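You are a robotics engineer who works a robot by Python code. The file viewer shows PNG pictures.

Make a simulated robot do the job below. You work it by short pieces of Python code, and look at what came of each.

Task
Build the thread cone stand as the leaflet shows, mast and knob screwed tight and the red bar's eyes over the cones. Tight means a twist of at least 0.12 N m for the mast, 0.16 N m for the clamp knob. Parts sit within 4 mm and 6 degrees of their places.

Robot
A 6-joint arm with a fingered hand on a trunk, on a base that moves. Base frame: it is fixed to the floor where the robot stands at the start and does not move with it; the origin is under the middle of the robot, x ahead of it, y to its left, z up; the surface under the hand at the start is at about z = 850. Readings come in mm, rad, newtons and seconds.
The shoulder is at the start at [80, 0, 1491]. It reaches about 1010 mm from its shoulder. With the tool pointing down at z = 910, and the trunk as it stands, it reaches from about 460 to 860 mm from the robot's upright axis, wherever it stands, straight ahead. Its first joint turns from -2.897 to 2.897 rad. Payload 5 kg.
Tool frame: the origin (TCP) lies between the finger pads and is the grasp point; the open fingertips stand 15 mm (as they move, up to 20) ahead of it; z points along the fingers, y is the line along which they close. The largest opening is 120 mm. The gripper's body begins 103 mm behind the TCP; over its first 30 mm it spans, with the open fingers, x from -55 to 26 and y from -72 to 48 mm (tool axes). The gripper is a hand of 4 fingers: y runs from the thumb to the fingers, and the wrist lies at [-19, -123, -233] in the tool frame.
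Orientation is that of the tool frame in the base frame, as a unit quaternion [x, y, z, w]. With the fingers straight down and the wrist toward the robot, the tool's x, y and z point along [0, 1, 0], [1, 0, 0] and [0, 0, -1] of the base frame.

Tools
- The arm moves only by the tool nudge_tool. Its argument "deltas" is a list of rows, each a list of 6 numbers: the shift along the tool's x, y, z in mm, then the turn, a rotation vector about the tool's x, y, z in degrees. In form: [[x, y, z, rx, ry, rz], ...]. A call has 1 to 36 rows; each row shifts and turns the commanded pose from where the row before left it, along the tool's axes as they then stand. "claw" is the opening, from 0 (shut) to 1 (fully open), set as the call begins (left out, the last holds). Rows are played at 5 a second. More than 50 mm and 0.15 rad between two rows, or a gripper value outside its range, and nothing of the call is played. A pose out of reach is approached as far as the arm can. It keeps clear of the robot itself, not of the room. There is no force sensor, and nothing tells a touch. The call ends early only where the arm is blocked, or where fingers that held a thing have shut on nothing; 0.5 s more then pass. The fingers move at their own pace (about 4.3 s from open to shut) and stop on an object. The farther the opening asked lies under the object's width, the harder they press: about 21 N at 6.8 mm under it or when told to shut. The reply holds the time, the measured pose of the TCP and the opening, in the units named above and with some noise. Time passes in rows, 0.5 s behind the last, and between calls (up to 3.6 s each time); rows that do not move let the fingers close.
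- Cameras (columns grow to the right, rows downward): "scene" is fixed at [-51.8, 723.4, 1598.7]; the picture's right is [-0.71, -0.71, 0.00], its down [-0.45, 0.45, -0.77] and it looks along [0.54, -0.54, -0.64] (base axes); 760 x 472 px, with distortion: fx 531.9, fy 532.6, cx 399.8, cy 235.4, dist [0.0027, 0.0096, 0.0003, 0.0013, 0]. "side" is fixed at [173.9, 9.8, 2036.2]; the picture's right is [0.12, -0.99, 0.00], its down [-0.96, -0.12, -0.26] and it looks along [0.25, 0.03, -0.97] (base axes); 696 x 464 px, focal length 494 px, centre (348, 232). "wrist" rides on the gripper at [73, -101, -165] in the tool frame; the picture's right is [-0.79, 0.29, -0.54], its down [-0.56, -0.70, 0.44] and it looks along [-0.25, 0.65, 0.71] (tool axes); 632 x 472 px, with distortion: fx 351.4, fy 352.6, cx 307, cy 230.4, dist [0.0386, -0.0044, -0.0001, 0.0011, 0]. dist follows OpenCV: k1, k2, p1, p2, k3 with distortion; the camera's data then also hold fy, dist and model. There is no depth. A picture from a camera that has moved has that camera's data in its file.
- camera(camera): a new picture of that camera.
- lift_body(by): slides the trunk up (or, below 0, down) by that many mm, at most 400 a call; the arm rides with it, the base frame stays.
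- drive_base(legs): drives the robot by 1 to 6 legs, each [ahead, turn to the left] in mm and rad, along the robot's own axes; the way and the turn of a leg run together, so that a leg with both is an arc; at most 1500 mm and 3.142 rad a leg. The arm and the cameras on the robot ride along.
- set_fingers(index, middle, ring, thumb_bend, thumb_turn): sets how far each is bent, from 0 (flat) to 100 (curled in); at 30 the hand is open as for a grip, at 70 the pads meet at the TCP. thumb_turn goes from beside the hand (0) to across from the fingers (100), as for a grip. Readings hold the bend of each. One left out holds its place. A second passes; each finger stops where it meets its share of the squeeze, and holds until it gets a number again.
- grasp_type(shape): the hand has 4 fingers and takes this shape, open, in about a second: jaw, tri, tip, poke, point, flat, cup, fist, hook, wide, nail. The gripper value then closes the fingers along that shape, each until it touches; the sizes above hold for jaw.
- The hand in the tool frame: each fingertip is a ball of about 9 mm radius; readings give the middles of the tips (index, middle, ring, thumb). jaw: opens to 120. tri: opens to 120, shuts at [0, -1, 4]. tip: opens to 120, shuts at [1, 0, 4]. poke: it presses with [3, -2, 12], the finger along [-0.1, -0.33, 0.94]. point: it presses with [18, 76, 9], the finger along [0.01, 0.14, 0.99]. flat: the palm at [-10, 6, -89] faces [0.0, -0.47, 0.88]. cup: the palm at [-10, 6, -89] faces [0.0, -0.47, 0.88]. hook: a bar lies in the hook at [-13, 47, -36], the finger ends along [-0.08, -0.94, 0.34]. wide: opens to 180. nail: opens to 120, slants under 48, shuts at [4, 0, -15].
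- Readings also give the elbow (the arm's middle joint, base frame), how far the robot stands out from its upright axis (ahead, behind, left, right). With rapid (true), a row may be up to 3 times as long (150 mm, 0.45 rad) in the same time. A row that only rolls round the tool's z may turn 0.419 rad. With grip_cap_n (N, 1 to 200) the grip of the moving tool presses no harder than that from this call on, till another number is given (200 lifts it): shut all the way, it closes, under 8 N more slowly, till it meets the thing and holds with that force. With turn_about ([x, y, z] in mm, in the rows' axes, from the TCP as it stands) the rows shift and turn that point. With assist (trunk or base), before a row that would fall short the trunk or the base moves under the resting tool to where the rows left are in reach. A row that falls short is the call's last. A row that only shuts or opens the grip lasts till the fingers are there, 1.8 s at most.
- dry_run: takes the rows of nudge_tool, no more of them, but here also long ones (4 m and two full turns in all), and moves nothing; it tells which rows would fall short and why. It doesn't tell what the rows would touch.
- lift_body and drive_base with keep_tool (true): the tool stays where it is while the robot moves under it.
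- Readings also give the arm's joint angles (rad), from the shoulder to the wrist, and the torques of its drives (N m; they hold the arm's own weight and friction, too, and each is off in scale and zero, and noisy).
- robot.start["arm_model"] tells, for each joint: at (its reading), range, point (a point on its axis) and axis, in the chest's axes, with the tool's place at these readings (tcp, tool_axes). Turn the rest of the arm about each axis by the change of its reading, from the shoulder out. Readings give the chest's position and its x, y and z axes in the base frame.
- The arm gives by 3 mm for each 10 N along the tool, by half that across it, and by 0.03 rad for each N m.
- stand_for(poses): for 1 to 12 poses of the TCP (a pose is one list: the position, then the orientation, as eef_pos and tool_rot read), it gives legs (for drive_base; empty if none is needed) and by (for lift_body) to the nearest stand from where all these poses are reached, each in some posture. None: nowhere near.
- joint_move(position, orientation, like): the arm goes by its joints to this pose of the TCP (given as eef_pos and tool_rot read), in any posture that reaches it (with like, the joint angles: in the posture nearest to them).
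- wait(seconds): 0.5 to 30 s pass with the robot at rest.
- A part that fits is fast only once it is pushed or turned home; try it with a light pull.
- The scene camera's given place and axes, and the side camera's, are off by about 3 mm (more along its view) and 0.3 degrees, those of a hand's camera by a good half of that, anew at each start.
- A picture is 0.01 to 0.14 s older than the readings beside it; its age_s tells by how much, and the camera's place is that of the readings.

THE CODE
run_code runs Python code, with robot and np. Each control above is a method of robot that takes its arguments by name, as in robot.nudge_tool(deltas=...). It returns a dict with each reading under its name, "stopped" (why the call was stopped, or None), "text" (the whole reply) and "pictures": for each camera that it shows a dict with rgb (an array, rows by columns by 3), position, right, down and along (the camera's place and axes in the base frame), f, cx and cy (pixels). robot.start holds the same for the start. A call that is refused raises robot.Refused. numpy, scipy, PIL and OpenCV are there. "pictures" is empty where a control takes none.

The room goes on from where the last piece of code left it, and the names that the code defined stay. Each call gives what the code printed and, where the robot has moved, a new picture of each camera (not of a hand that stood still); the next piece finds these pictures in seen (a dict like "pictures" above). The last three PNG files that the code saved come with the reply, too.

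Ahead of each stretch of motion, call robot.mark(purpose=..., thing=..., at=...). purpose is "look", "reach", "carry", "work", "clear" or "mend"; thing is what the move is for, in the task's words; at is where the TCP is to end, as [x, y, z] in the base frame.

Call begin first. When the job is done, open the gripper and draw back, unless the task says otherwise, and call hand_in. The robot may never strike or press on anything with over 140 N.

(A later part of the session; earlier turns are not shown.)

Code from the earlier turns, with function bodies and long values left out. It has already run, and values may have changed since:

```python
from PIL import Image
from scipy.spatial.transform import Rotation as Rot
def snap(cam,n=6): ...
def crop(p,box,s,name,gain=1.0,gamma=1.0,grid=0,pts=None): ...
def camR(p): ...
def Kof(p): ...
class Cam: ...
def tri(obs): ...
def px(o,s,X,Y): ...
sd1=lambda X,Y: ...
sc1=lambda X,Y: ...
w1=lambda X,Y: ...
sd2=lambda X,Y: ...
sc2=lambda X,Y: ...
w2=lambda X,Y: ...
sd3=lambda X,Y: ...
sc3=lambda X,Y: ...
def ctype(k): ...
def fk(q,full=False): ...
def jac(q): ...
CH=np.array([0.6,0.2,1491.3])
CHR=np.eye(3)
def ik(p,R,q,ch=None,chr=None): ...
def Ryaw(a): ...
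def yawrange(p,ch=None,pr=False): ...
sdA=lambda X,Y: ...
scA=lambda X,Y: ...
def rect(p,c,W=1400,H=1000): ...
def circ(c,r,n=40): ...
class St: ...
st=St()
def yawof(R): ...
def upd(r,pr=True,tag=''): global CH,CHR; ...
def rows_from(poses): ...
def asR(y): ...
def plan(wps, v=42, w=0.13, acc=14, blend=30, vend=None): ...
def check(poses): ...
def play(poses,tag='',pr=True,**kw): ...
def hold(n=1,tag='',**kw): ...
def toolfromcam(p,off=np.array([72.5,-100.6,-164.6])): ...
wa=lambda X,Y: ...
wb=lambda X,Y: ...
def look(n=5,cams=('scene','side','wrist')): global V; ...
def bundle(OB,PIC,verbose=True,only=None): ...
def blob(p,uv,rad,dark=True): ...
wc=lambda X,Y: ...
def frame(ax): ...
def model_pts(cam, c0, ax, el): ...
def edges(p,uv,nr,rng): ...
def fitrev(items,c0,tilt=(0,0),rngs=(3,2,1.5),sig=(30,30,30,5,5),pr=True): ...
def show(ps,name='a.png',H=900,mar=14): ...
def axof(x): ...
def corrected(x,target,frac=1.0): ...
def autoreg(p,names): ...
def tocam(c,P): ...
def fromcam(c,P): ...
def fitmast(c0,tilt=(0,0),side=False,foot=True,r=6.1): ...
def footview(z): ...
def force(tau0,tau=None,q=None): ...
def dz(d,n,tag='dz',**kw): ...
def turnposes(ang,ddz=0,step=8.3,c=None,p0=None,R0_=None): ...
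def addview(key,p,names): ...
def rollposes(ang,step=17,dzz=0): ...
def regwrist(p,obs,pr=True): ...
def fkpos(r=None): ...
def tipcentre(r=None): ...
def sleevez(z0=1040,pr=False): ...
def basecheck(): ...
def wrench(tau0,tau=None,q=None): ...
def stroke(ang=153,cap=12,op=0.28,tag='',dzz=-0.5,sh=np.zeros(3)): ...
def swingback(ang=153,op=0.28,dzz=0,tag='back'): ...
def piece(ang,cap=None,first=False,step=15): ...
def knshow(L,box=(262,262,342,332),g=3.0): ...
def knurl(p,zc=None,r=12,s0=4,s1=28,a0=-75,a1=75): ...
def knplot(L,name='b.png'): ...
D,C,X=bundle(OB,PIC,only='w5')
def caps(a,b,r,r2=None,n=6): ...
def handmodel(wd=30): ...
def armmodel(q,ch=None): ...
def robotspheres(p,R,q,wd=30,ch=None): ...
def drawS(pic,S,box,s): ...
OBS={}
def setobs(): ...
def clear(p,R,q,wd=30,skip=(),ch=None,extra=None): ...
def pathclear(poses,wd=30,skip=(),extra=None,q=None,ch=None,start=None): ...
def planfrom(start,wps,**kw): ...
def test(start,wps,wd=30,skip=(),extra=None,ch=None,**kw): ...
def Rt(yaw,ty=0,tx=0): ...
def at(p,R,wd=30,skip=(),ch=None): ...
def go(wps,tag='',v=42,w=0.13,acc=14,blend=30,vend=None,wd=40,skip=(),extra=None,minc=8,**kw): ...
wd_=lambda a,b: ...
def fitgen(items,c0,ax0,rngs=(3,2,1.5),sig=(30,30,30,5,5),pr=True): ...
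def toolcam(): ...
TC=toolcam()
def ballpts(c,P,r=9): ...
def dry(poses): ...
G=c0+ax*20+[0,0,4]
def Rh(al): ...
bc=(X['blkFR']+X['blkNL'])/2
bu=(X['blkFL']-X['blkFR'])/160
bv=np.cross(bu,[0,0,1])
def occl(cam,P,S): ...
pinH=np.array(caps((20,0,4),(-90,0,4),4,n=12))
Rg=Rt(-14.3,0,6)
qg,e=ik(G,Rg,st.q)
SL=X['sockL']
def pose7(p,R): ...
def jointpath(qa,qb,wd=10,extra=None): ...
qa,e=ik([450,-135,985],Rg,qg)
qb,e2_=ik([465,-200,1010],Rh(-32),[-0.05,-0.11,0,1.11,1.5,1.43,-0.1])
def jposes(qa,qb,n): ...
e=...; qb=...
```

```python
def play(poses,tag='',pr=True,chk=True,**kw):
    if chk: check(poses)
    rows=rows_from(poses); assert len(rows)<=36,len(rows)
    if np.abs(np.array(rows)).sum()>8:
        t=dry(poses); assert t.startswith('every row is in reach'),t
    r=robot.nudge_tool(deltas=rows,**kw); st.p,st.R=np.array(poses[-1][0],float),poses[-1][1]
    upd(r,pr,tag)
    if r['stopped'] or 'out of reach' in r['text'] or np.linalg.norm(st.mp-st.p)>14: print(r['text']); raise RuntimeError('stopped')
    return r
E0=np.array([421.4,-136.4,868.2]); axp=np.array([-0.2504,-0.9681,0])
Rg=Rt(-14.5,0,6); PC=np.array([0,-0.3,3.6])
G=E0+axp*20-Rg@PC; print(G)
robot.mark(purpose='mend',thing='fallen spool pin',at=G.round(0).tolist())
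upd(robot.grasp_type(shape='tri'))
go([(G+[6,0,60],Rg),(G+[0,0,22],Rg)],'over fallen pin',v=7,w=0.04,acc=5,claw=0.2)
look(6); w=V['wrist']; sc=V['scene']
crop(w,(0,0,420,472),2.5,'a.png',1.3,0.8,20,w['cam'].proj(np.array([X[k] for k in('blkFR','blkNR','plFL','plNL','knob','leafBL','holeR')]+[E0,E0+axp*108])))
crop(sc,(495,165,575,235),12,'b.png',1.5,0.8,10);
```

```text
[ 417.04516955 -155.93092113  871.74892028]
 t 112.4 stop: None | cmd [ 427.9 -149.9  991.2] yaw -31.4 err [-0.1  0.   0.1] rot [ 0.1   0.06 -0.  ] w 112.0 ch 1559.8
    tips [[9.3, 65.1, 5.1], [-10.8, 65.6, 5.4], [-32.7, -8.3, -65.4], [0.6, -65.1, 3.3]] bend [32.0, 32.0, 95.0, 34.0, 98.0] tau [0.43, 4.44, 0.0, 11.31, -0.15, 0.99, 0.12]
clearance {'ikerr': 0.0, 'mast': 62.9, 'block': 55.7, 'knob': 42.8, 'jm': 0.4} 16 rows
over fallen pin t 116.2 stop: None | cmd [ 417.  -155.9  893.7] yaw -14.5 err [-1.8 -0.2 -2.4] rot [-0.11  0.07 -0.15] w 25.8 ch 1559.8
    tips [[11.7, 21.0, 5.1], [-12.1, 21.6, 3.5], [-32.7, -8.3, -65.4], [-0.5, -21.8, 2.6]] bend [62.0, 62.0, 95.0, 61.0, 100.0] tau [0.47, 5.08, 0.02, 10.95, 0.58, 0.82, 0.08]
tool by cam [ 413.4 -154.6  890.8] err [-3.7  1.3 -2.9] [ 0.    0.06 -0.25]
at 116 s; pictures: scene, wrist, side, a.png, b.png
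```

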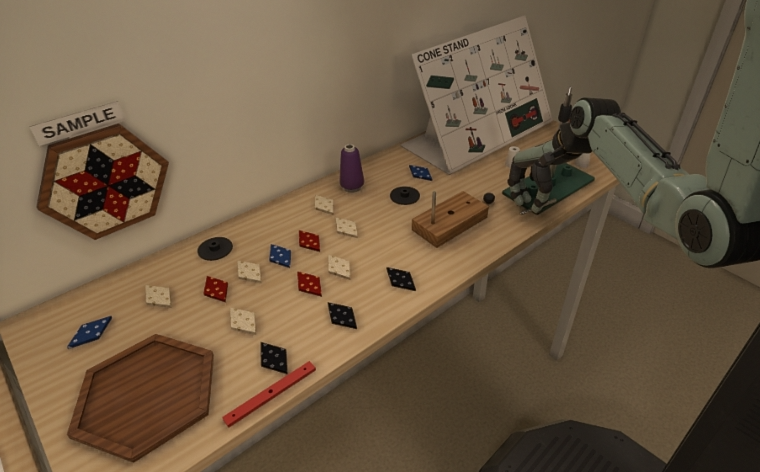

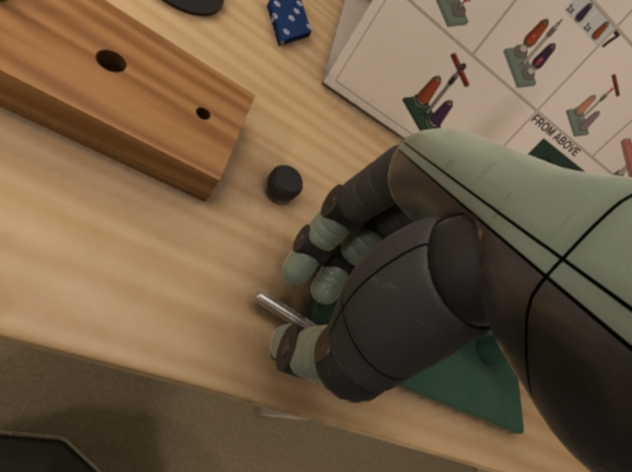

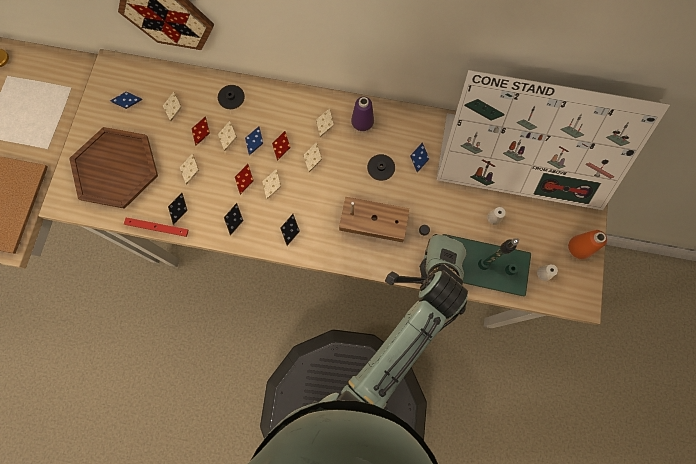

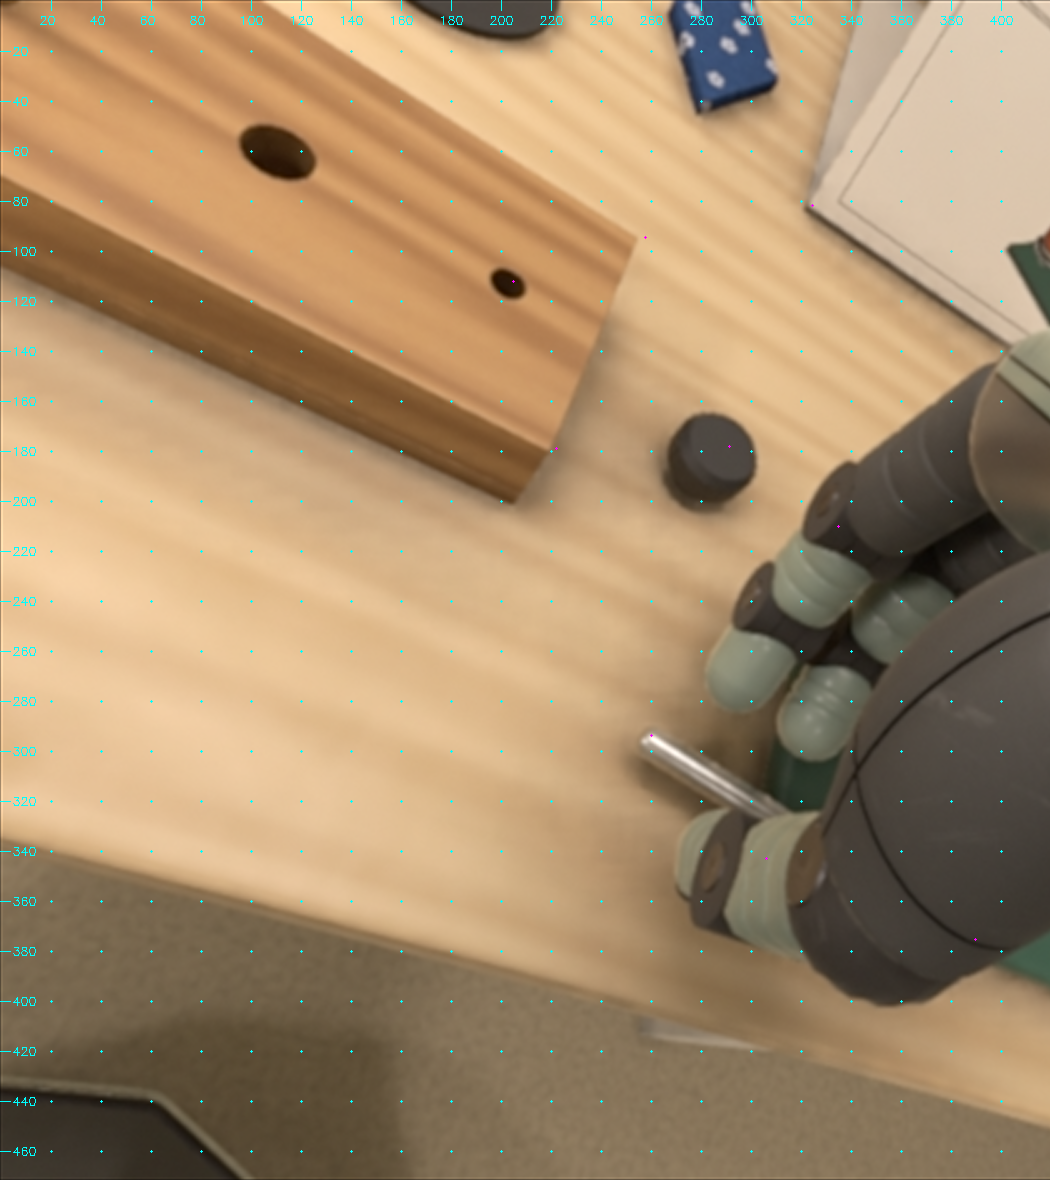

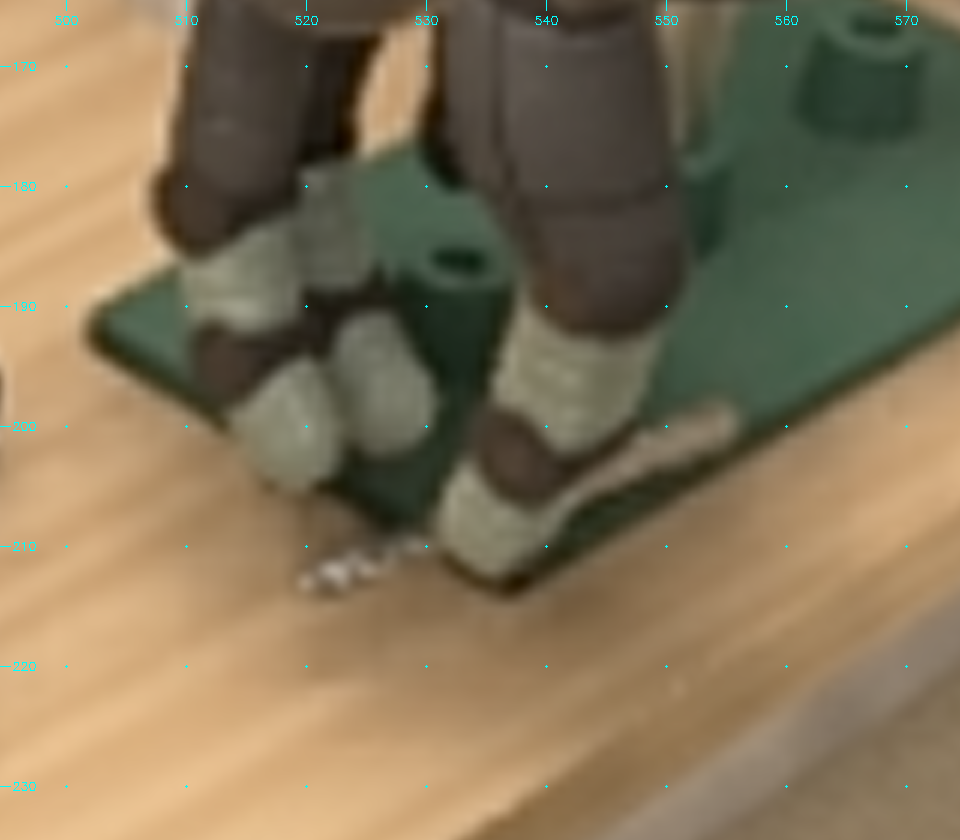

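```python
we=lambda a,b:px((0,0),2.5,a,b)
regwrist(w,[(X['holeR'],blob(w,we(508,283),7)),(X['blkFR'],we(637,239)),(X['blkNR'],we(552,451)),(X['leafBL'],we(806,207)),(X['bluedot'],blob(w,we(729,45),3,False))])
tp,tR=w['tool']; T=np.array(st.r['fingertips']); TW=T@tR.T+tp; print(TW.round(1))
def overlay(p,TW,E0,ax,L=108):
    c=p['cam']; return np.vstack([ballpts(c,TW[0],8),ballpts(c,TW[1],8),ballpts(c,TW[3],9.5),c.proj(model_pts(c,E0,ax,('s',0,L,4,4,(1,-1)))[0])])
a=crop(w,(245,245,355,380),7,None,1.4,0.8,10,overlay(w,TW,E0,axp)); b=crop(sc,(505,175,560,238),15,None,1.5,0.8,10,overlay(sc,TW,E0,axp))
Image.fromarray(np.hstack([a,b])).save('a.png')
print('pin end in tool',tR.T@(E0-tp),tR.T@axp)
```

```text
reg [ 1.44 -0.51 -0.35 -0.01  0.04  0.04] [[-0.3, 0.0], [0.9, 0.2], [-0.9, -0.3], [0.5, -0.3], [0.3, 0.4]] tool [ 414.  -155.8  892.1] -cmd [-3.   0.2 -1.7]
[[ 436.7 -149.7  884.8]
 [ 431.3 -172.9  886.3]
 [ 404.3 -187.   958. ]
 [ 392.7 -150.6  891.8]]
pin end in tool [20.6221979  4.6930337 23.4818409] [-0.99994562  0.00515037 -0.00005909]
at 116 s; pictures: a.png
```

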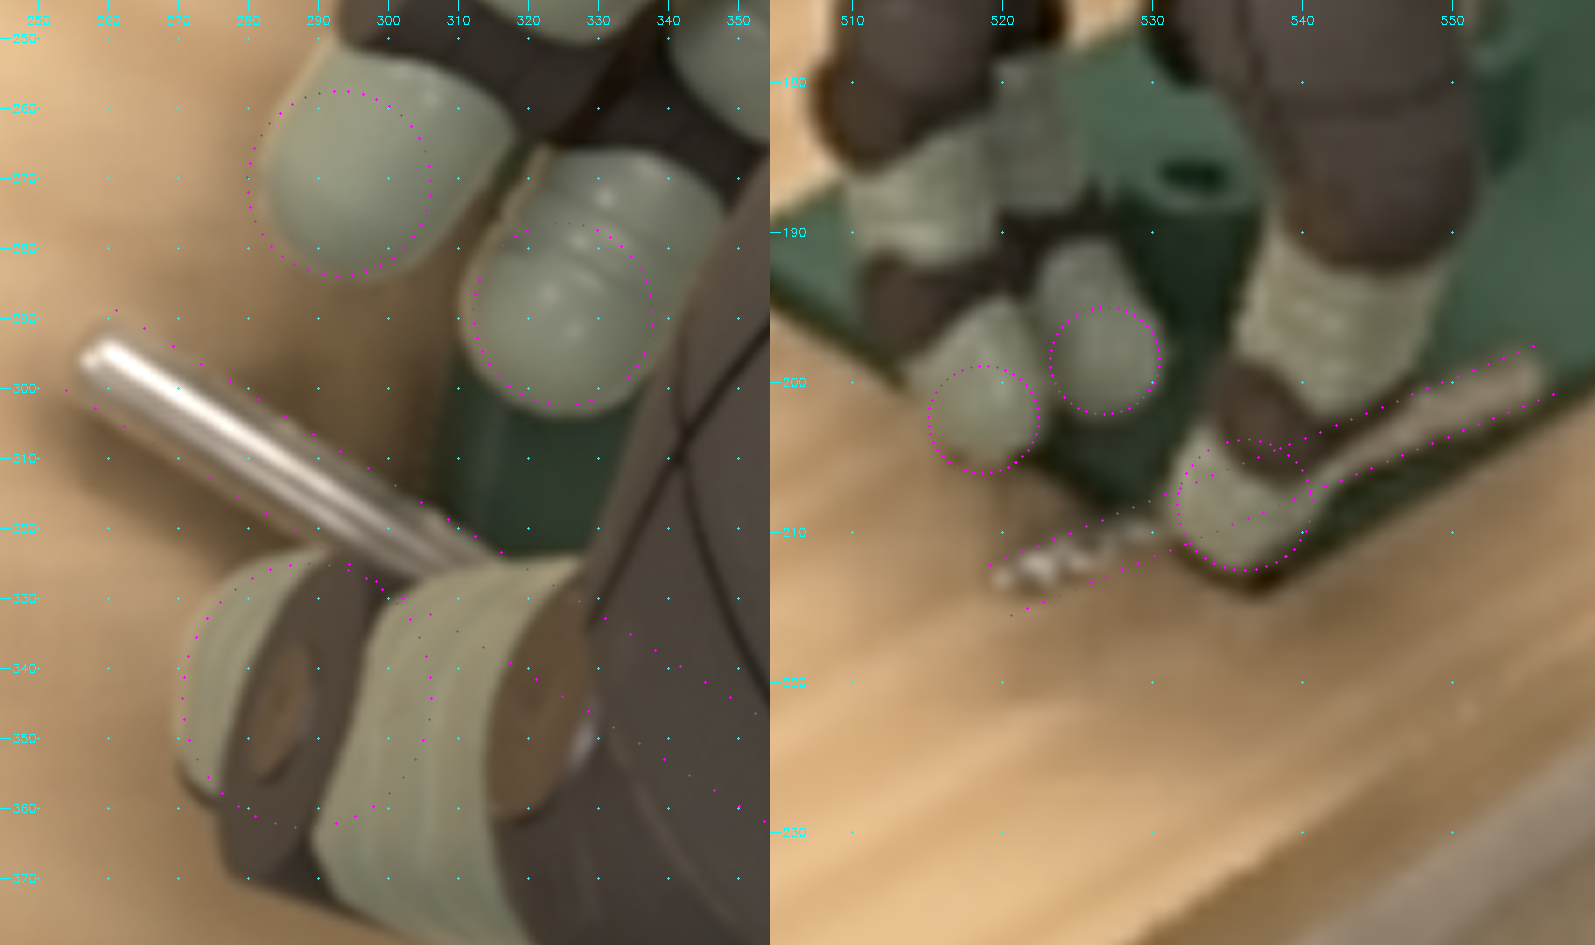

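```python
print([w['cam'].atz(u,856).round(1) for u in((304.5,315),(308,297))])
Gt=E0+axp*17.5-tR@np.array([0,0,3.4]); tgt=st.p+(Gt-tp); print(Gt,tgt)
go([(tgt+[0,0,12],None),(tgt,None)],'down',v=5,acc=4,blend=4,claw=0.135)
look(6); w=V['wrist']; sc=V['scene']
REGK=[('holeR',4.5,True),('bluedot',3.5,False)]
autoreg(w,REGK); tp,tR=w['tool']; T=np.array(st.r['fingertips']); TW=T@tR.T+tp; print(TW.round(1))
a=crop(w,(245,245,355,380),7,None,1.4,0.8,10,overlay(w,TW,E0,axp)); b=crop(sc,(505,175,560,238),15,None,1.5,0.8,10,overlay(sc,TW,E0,axp))
Image.fromarray(np.hstack([a,b])).save('a.png')
print('pin end in tool',tR.T@(E0-tp),tR.T@axp)
```

```text
[array([ 421.7, -177.3,  856. ]), array([ 434.8, -178.2,  856. ])]
[ 417.36353817 -153.4313313   871.58120963] [ 420.40089438 -153.59721829  873.27541357]
clearance {'ikerr': 0.0, 'mast': 68.6, 'block': 49.9, 'knob': 28.2, 'jm': 0.69} 6 rows
down t 117.9 stop: None | cmd [ 420.4 -153.6  873.3] yaw -14.5 err [-0.6 -2.7 -2.2] rot [-0.11  0.07 -0.15] w 16.8 ch 1559.9
    tips [[11.4, 16.0, 5.5], [-11.4, 16.4, 3.4], [-33.8, -7.5, -64.8], [-0.3, -16.5, 3.4]] bend [65.0, 65.0, 95.0, 64.0, 100.0] tau [0.21, 5.01, -0.16, 10.8, 0.61, 0.8, 0.1]
tool by cam [ 418.7 -154.9  871.2] err [-1.7 -1.3 -2.1] [-0.01  0.04 -0.21]
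reg [-0.53  0.3   0.03 -0.03  0.    0.02] [[-0.3, -0.2], [1.0, 1.5]] tool [ 418.4 -154.7  870.7] -cmd [-2.  -1.1 -2.6]
[[ 436.2 -147.6  863.6]
 [ 431.  -169.8  865.6]
 [ 409.2 -187.2  936. ]
 [ 402.2 -150.8  869.1]]
pin end in tool [18.49010206 -1.53063834  2.68285318] [-0.9999501   0.00419115  0.00000334]
at 118 s; pictures: scene, wrist, side, a.png
```

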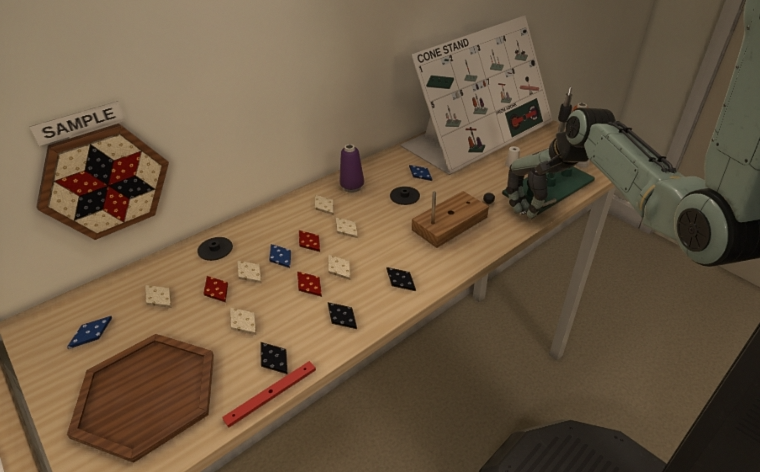

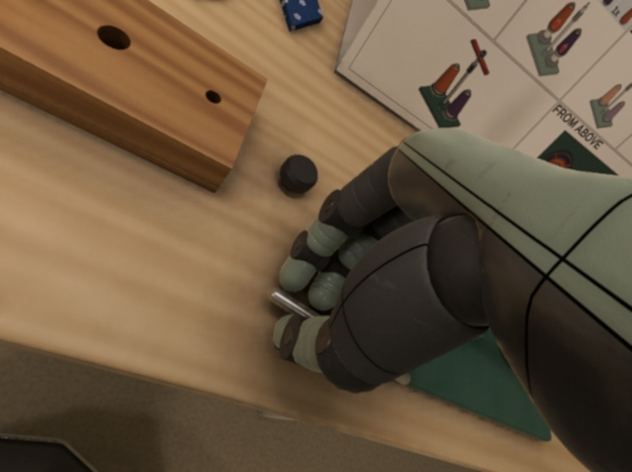

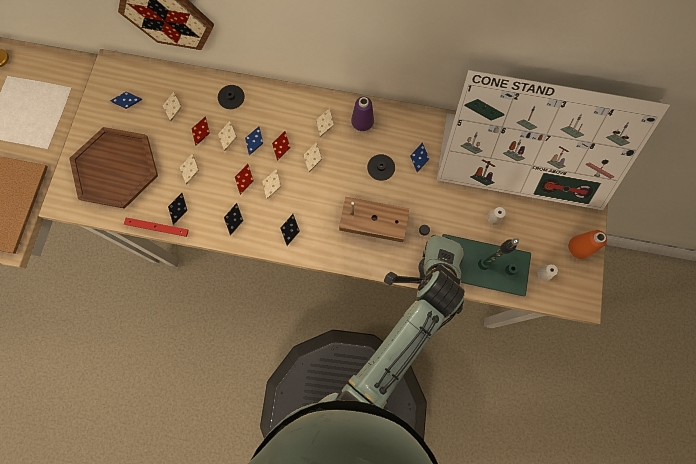

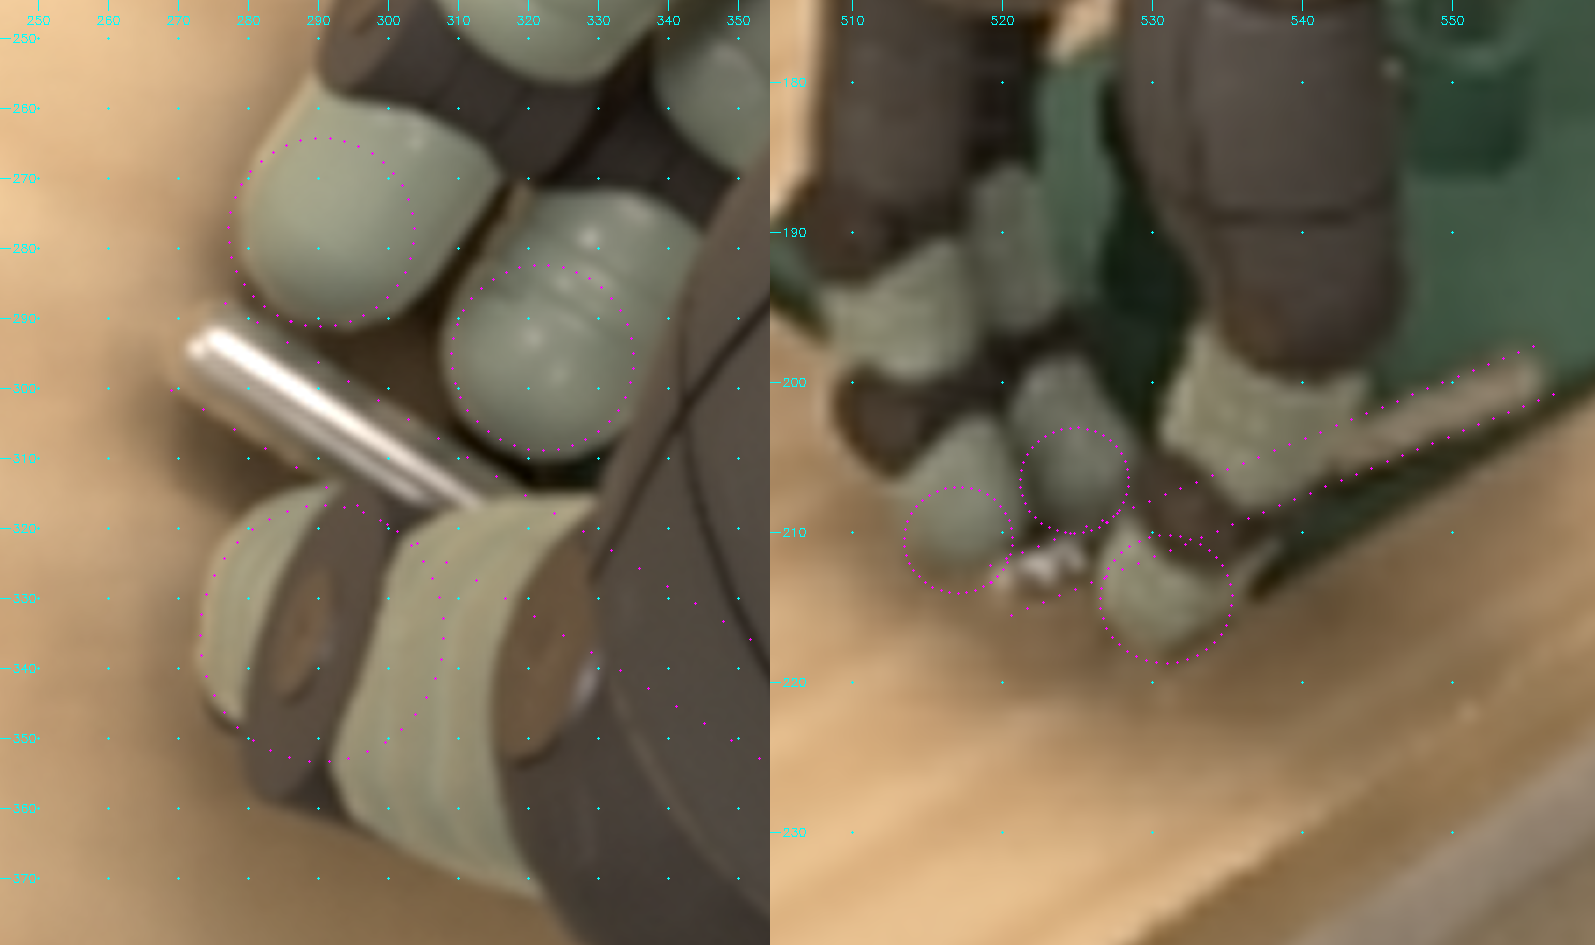

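```python
Wb=w
hold(1,'shut',claw=0,grip_cap_n=5)
look(6); w=V['wrist']; sc=V['scene']; Wg1=w
Image.fromarray(np.hstack([crop(p,(255,255,425,395),5,None,1.4,0.8,10) for p in(Wb,w)])).save('a.png')
crop(sc,(505,175,570,238),14,'b.png',1.5,0.8,10,overlay(sc,TW,E0,axp)[120:]);
```

```text
shut t 119.4 stop: None | cmd [ 420.4 -153.6  873.3] yaw -14.5 err [-0.8 -2.6 -2.1] rot [-0.11  0.07 -0.15] w 2.6 ch 1559.8
    tips [[11.3, 9.2, 4.1], [-10.8, 10.4, 4.5], [-33.3, -8.9, -71.3], [-0.3, -12.6, 4.2]] bend [69.0, 69.0, 98.0, 68.0, 100.0] tau [0.21, 5.45, -0.04, 10.74, 0.59, 0.78, 0.09]
tool by cam [ 418.5 -154.7  871.3] err [-1.9 -1.1 -2. ] [-0.02  0.05 -0.23]
at 119 s; pictures: scene, wrist, side, a.png, b.png
```

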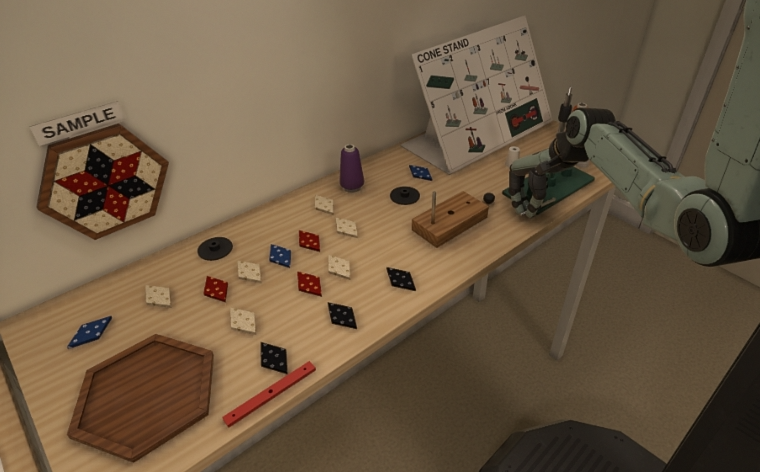

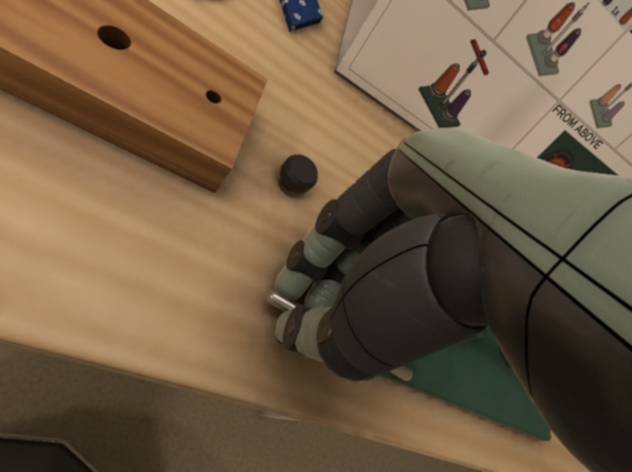

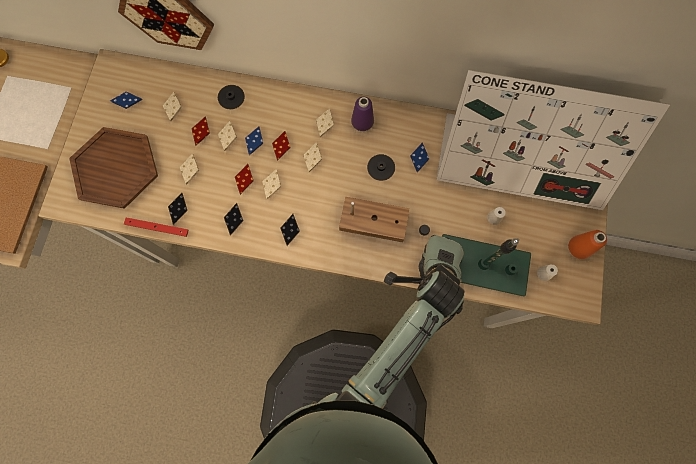

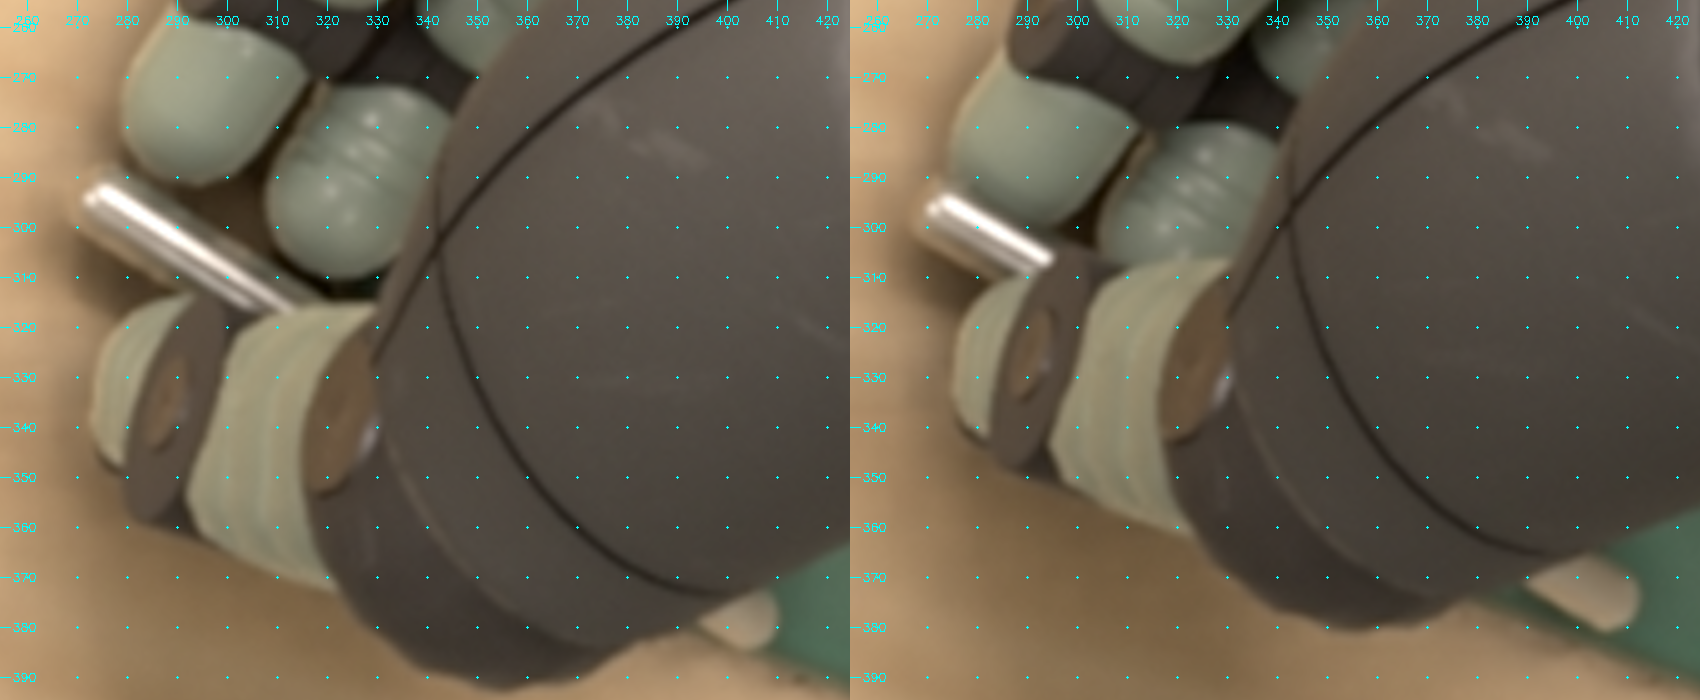

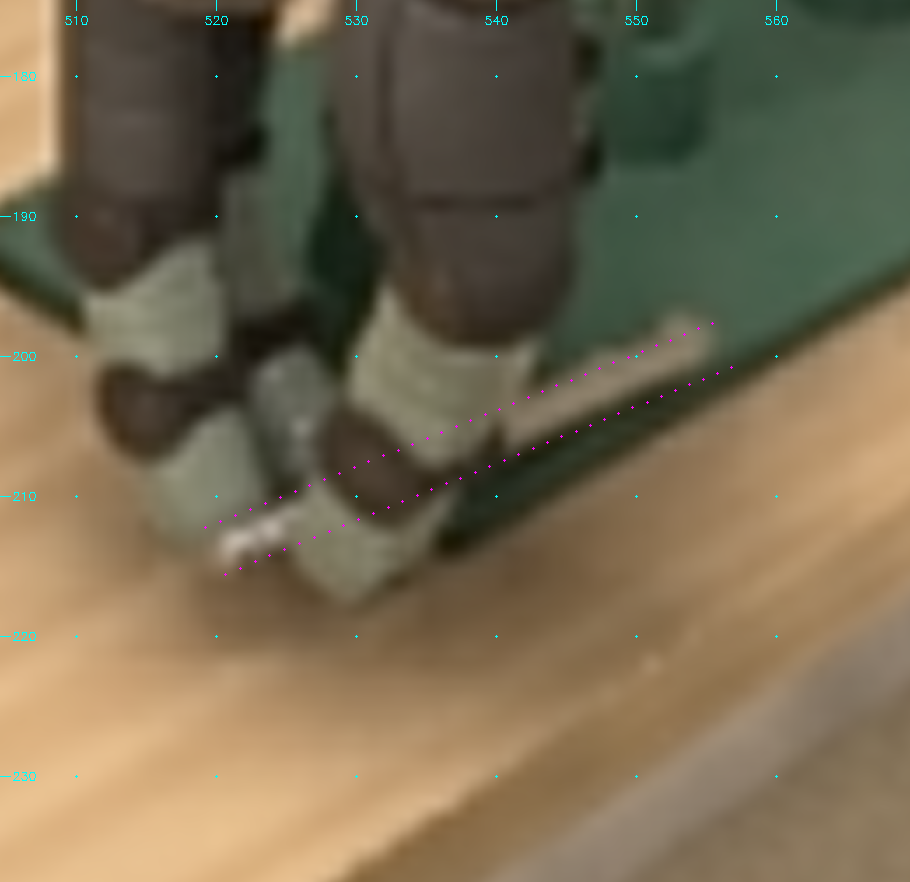

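```python
p0=st.p.copy()
play([(p0+d,st.R) for d in np.array([[0,0,2],[1,0,5],[4,0,8],[9,1,10],[14,2,11],[17,3,12]])],'lift')
look(6); w=V['wrist']; sc=V['scene']; Wg2=w
Image.fromarray(np.hstack([crop(p,(255,255,425,395),5,None,1.4,0.8,10) for p in(Wg1,w)])).save('a.png')
crop(sc,(495,165,560,228),14,'b.png',1.5,0.8,10);
```

```text
lift t 120.9 stop: None | cmd [ 437.4 -150.6  885.3] yaw -14.5 err [-0.7 -0.7 -2.9] rot [-0.18  0.16 -0.14] w 1.8 ch 1559.9
    tips [[11.3, 9.2, 4.1], [-11.2, 9.2, 4.2], [-33.3, -5.1, -76.2], [-0.1, -12.4, 3.1]] bend [69.0, 70.0, 100.0, 69.0, 100.0] tau [0.27, 6.07, -0.03, 10.83, 0.63, 0.77, 0.08]
tool by cam [ 434.5 -152.   882.8] err [-2.9 -1.4 -2.5] [-0.11  0.14 -0.3 ]
at 121 s; pictures: scene, wrist, side, a.png, b.png
```

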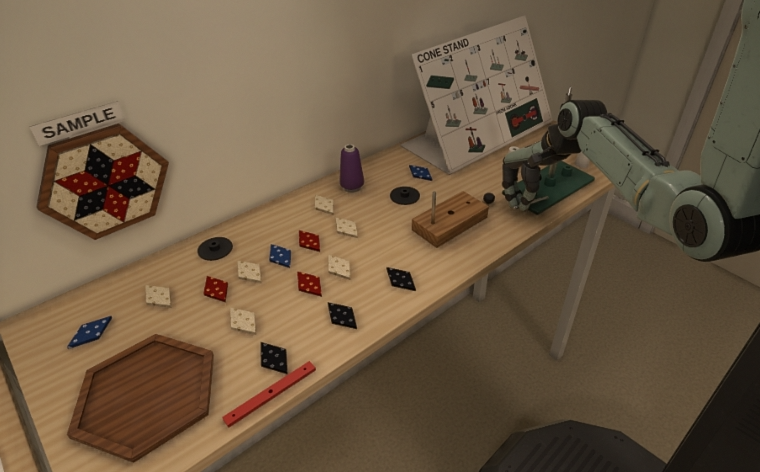

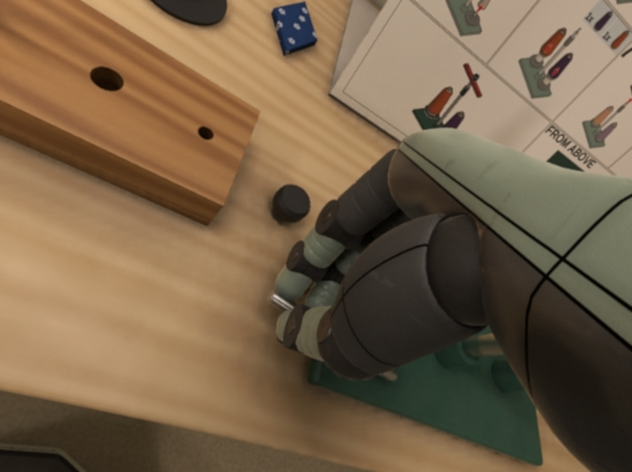

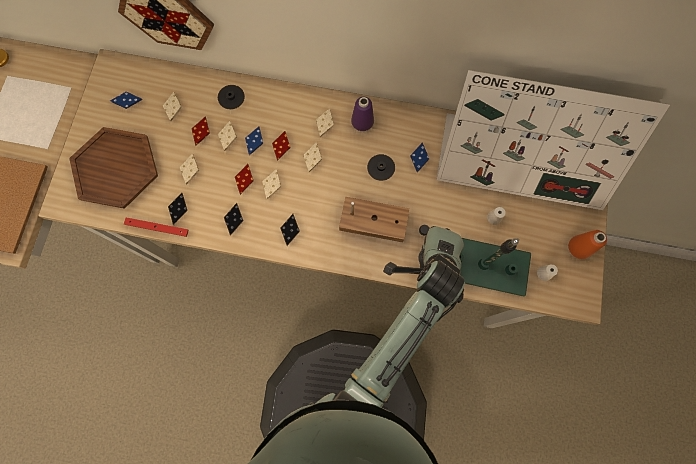

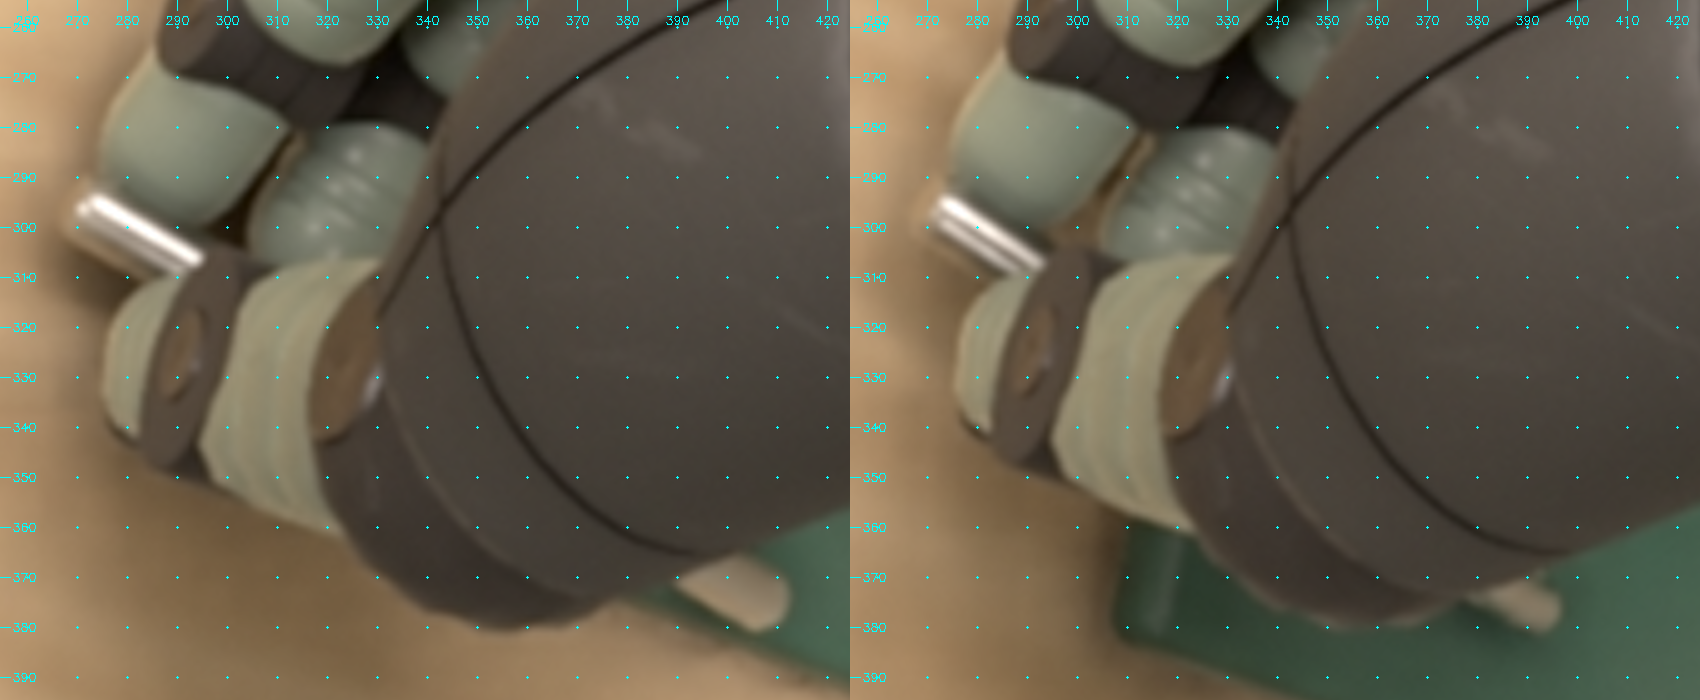

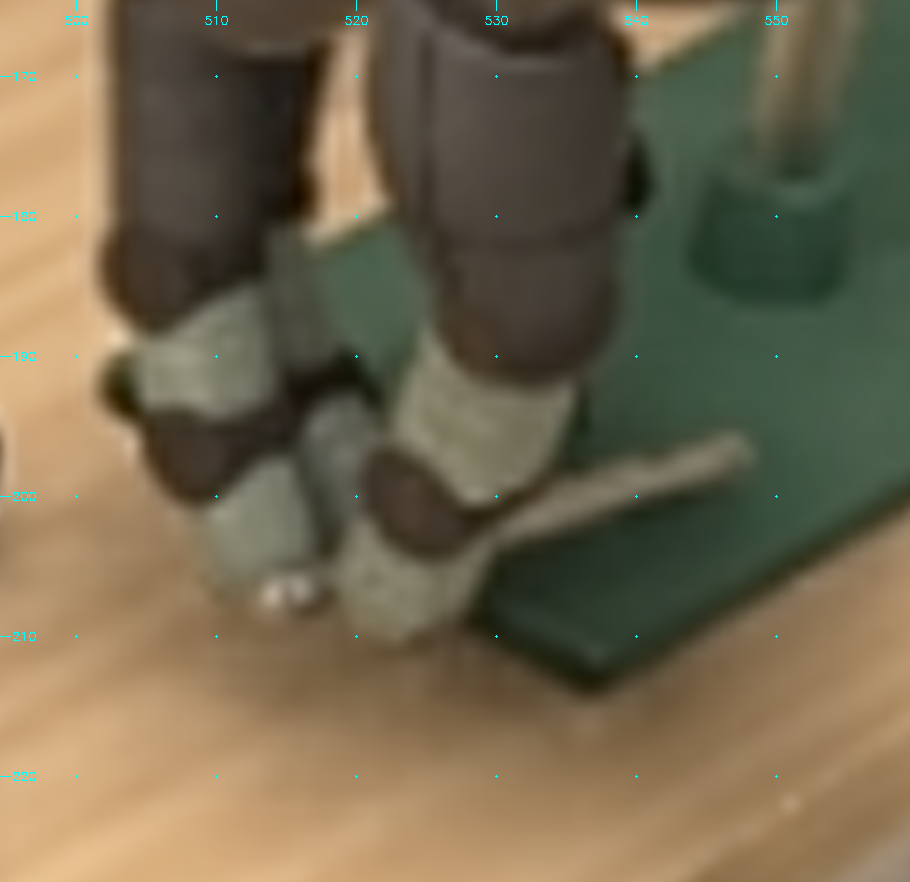

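```python
autoreg(w,REGK); tp,tR=w['tool']; T=np.array(st.r['fingertips']); TW=T@tR.T+tp
Pn=tri([(w['cam'],(269.3,295.3)),(sc['cam'],(513.0,207.6))]); Pf=tri([(w['cam'],(395.0,378.5)),(sc['cam'],(548.2,196.8))])
for P in(Pn,Pf): print(P.round(1),'tool',(tR.T@(P-tp)).round(1),w['cam'].proj(P).round(1),sc['cam'].proj(P).round(1))
print(np.linalg.norm(Pn-Pf))
axn=(Pf-Pn)/np.linalg.norm(Pf-Pn)
a=crop(w,(255,265,415,390),6,None,1.4,0.8,10,overlay(w,TW,Pn,axn)); b=crop(sc,(503,178,553,228),15,None,1.5,0.8,10,overlay(sc,TW,Pn,axn))
Image.fromarray(np.hstack([a,b])).save('a.png')
Image.fromarray(np.hstack([crop(p,(260,275,310,325),11,None,1.5,0.8,10) for p in(Wb,Wg1,Wg2)])).save('b.png')
print('px per mm',[(TC.proj(np.array([15,0,4.])+d)-TC.proj(np.array([15,0,4.]))).round(2) for d in np.eye(3)])
```

```text
reg [-0.6  -0.78 -1.21  0.    0.    0.01] [[-0.2, -0.1], [0.4, 0.0]] tool [ 434.6 -150.9  883.7] -cmd [-2.8 -0.3 -1.6]
[ 437.3 -130.9  879.9] tool [20.  -2.1  4. ] [269.2 294.2] [513.3 207.7]
[ 412.6 -236.1  868. ] tool [-88.    2.2  15.8] [395.4 378.8] [548.1 196.9]
108.6959667958454
px per mm [array([-1.43, -0.91]), array([ 0.6 , -1.45]), array([-0.85,  0.55])]
at 121 s; pictures: a.png, b.png
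```

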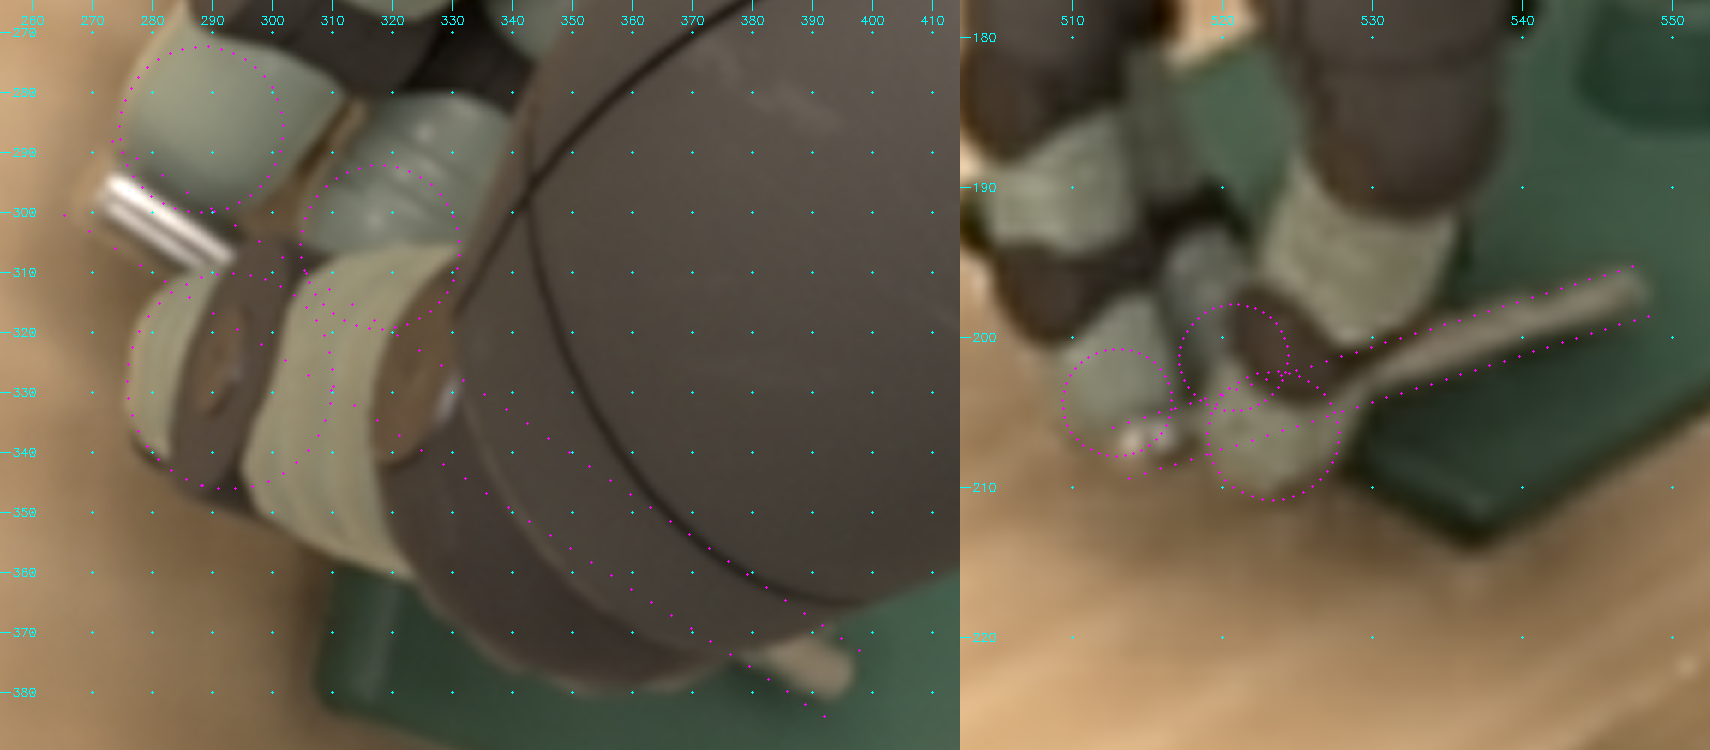

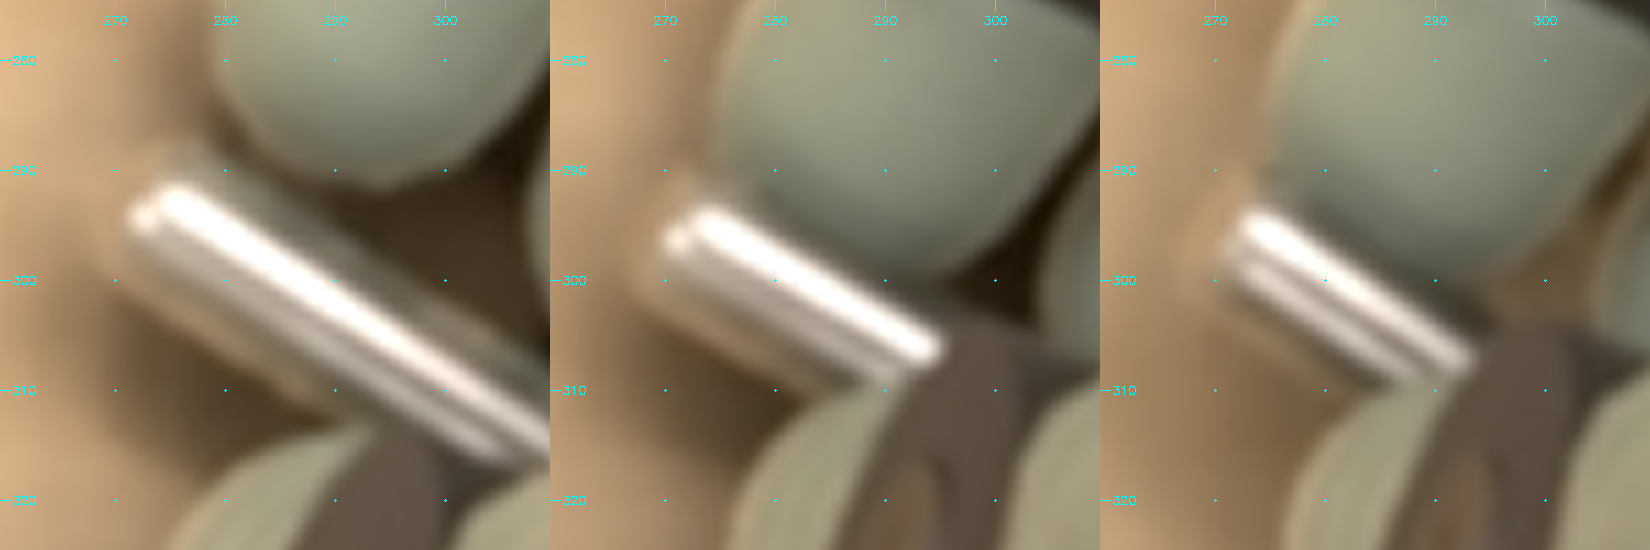

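```python
p0=st.p.copy(); d=np.array([-8.7,-8.6,-9.6])
ps=[(p0+d*np.array(f),Rt(y,0,6)) for f,y in(([.2,.3,.4],-11.5),([.55,.7,.8],-7),([.85,.95,1],-3),([1,1,1],-1.5))]
play(ps,'lay down')
look(3); Wg3=V['wrist']
hold(1,'open',claw=0.15)
look(6); w=V['wrist']; sc=V['scene']
Image.fromarray(np.hstack([crop(p,(255,255,425,395),5,None,1.4,0.8,10) for p in(Wg3,w)])).save('a.png')
crop(sc,(495,165,560,228),14,'b.png',1.5,0.8,10);
```

```text
lay down t 122.0 stop: None | cmd [ 428.7 -159.2  875.7] yaw -1.5 err [-0.  -0.1 -0.5] rot [-0.09 -0.32 -0.12] w 1.9 ch 1559.9
    tips [[11.3, 6.5, 3.7], [-11.2, 7.2, 1.9], [-33.3, -5.1, -76.2], [1.1, -6.8, 2.1]] bend [71.0, 71.0, 100.0, 72.0, 100.0] tau [1.19, 5.66, -0.14, 9.23, 0.15, 0.31, 0.02]
tool by cam [ 426.4 -159.3  875.2] err [-2.3 -0.1 -0.5] [-0.01 -0.34  0.  ]
open t 122.9 stop: None | cmd [ 428.7 -159.2  875.7] yaw -1.5 err [-0.5 -1.  -3. ] rot [-0.02 -0.24 -0.28] w 18.0 ch 1559.8
    tips [[11.4, 17.9, 4.8], [-11.3, 16.8, 3.5], [-33.5, -9.7, -67.2], [0.8, -18.8, 3.8]] bend [64.0, 65.0, 95.0, 64.0, 100.0] tau [0.15, 6.45, -0.1, 10.66, 0.93, 0.62, 0.14]
tool by cam [ 425.7 -160.5  873.8] err [-3.  -1.3 -1.9] [ 0.03 -0.22 -0.38]
at 123 s; pictures: scene, wrist, side, a.png, b.png
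```

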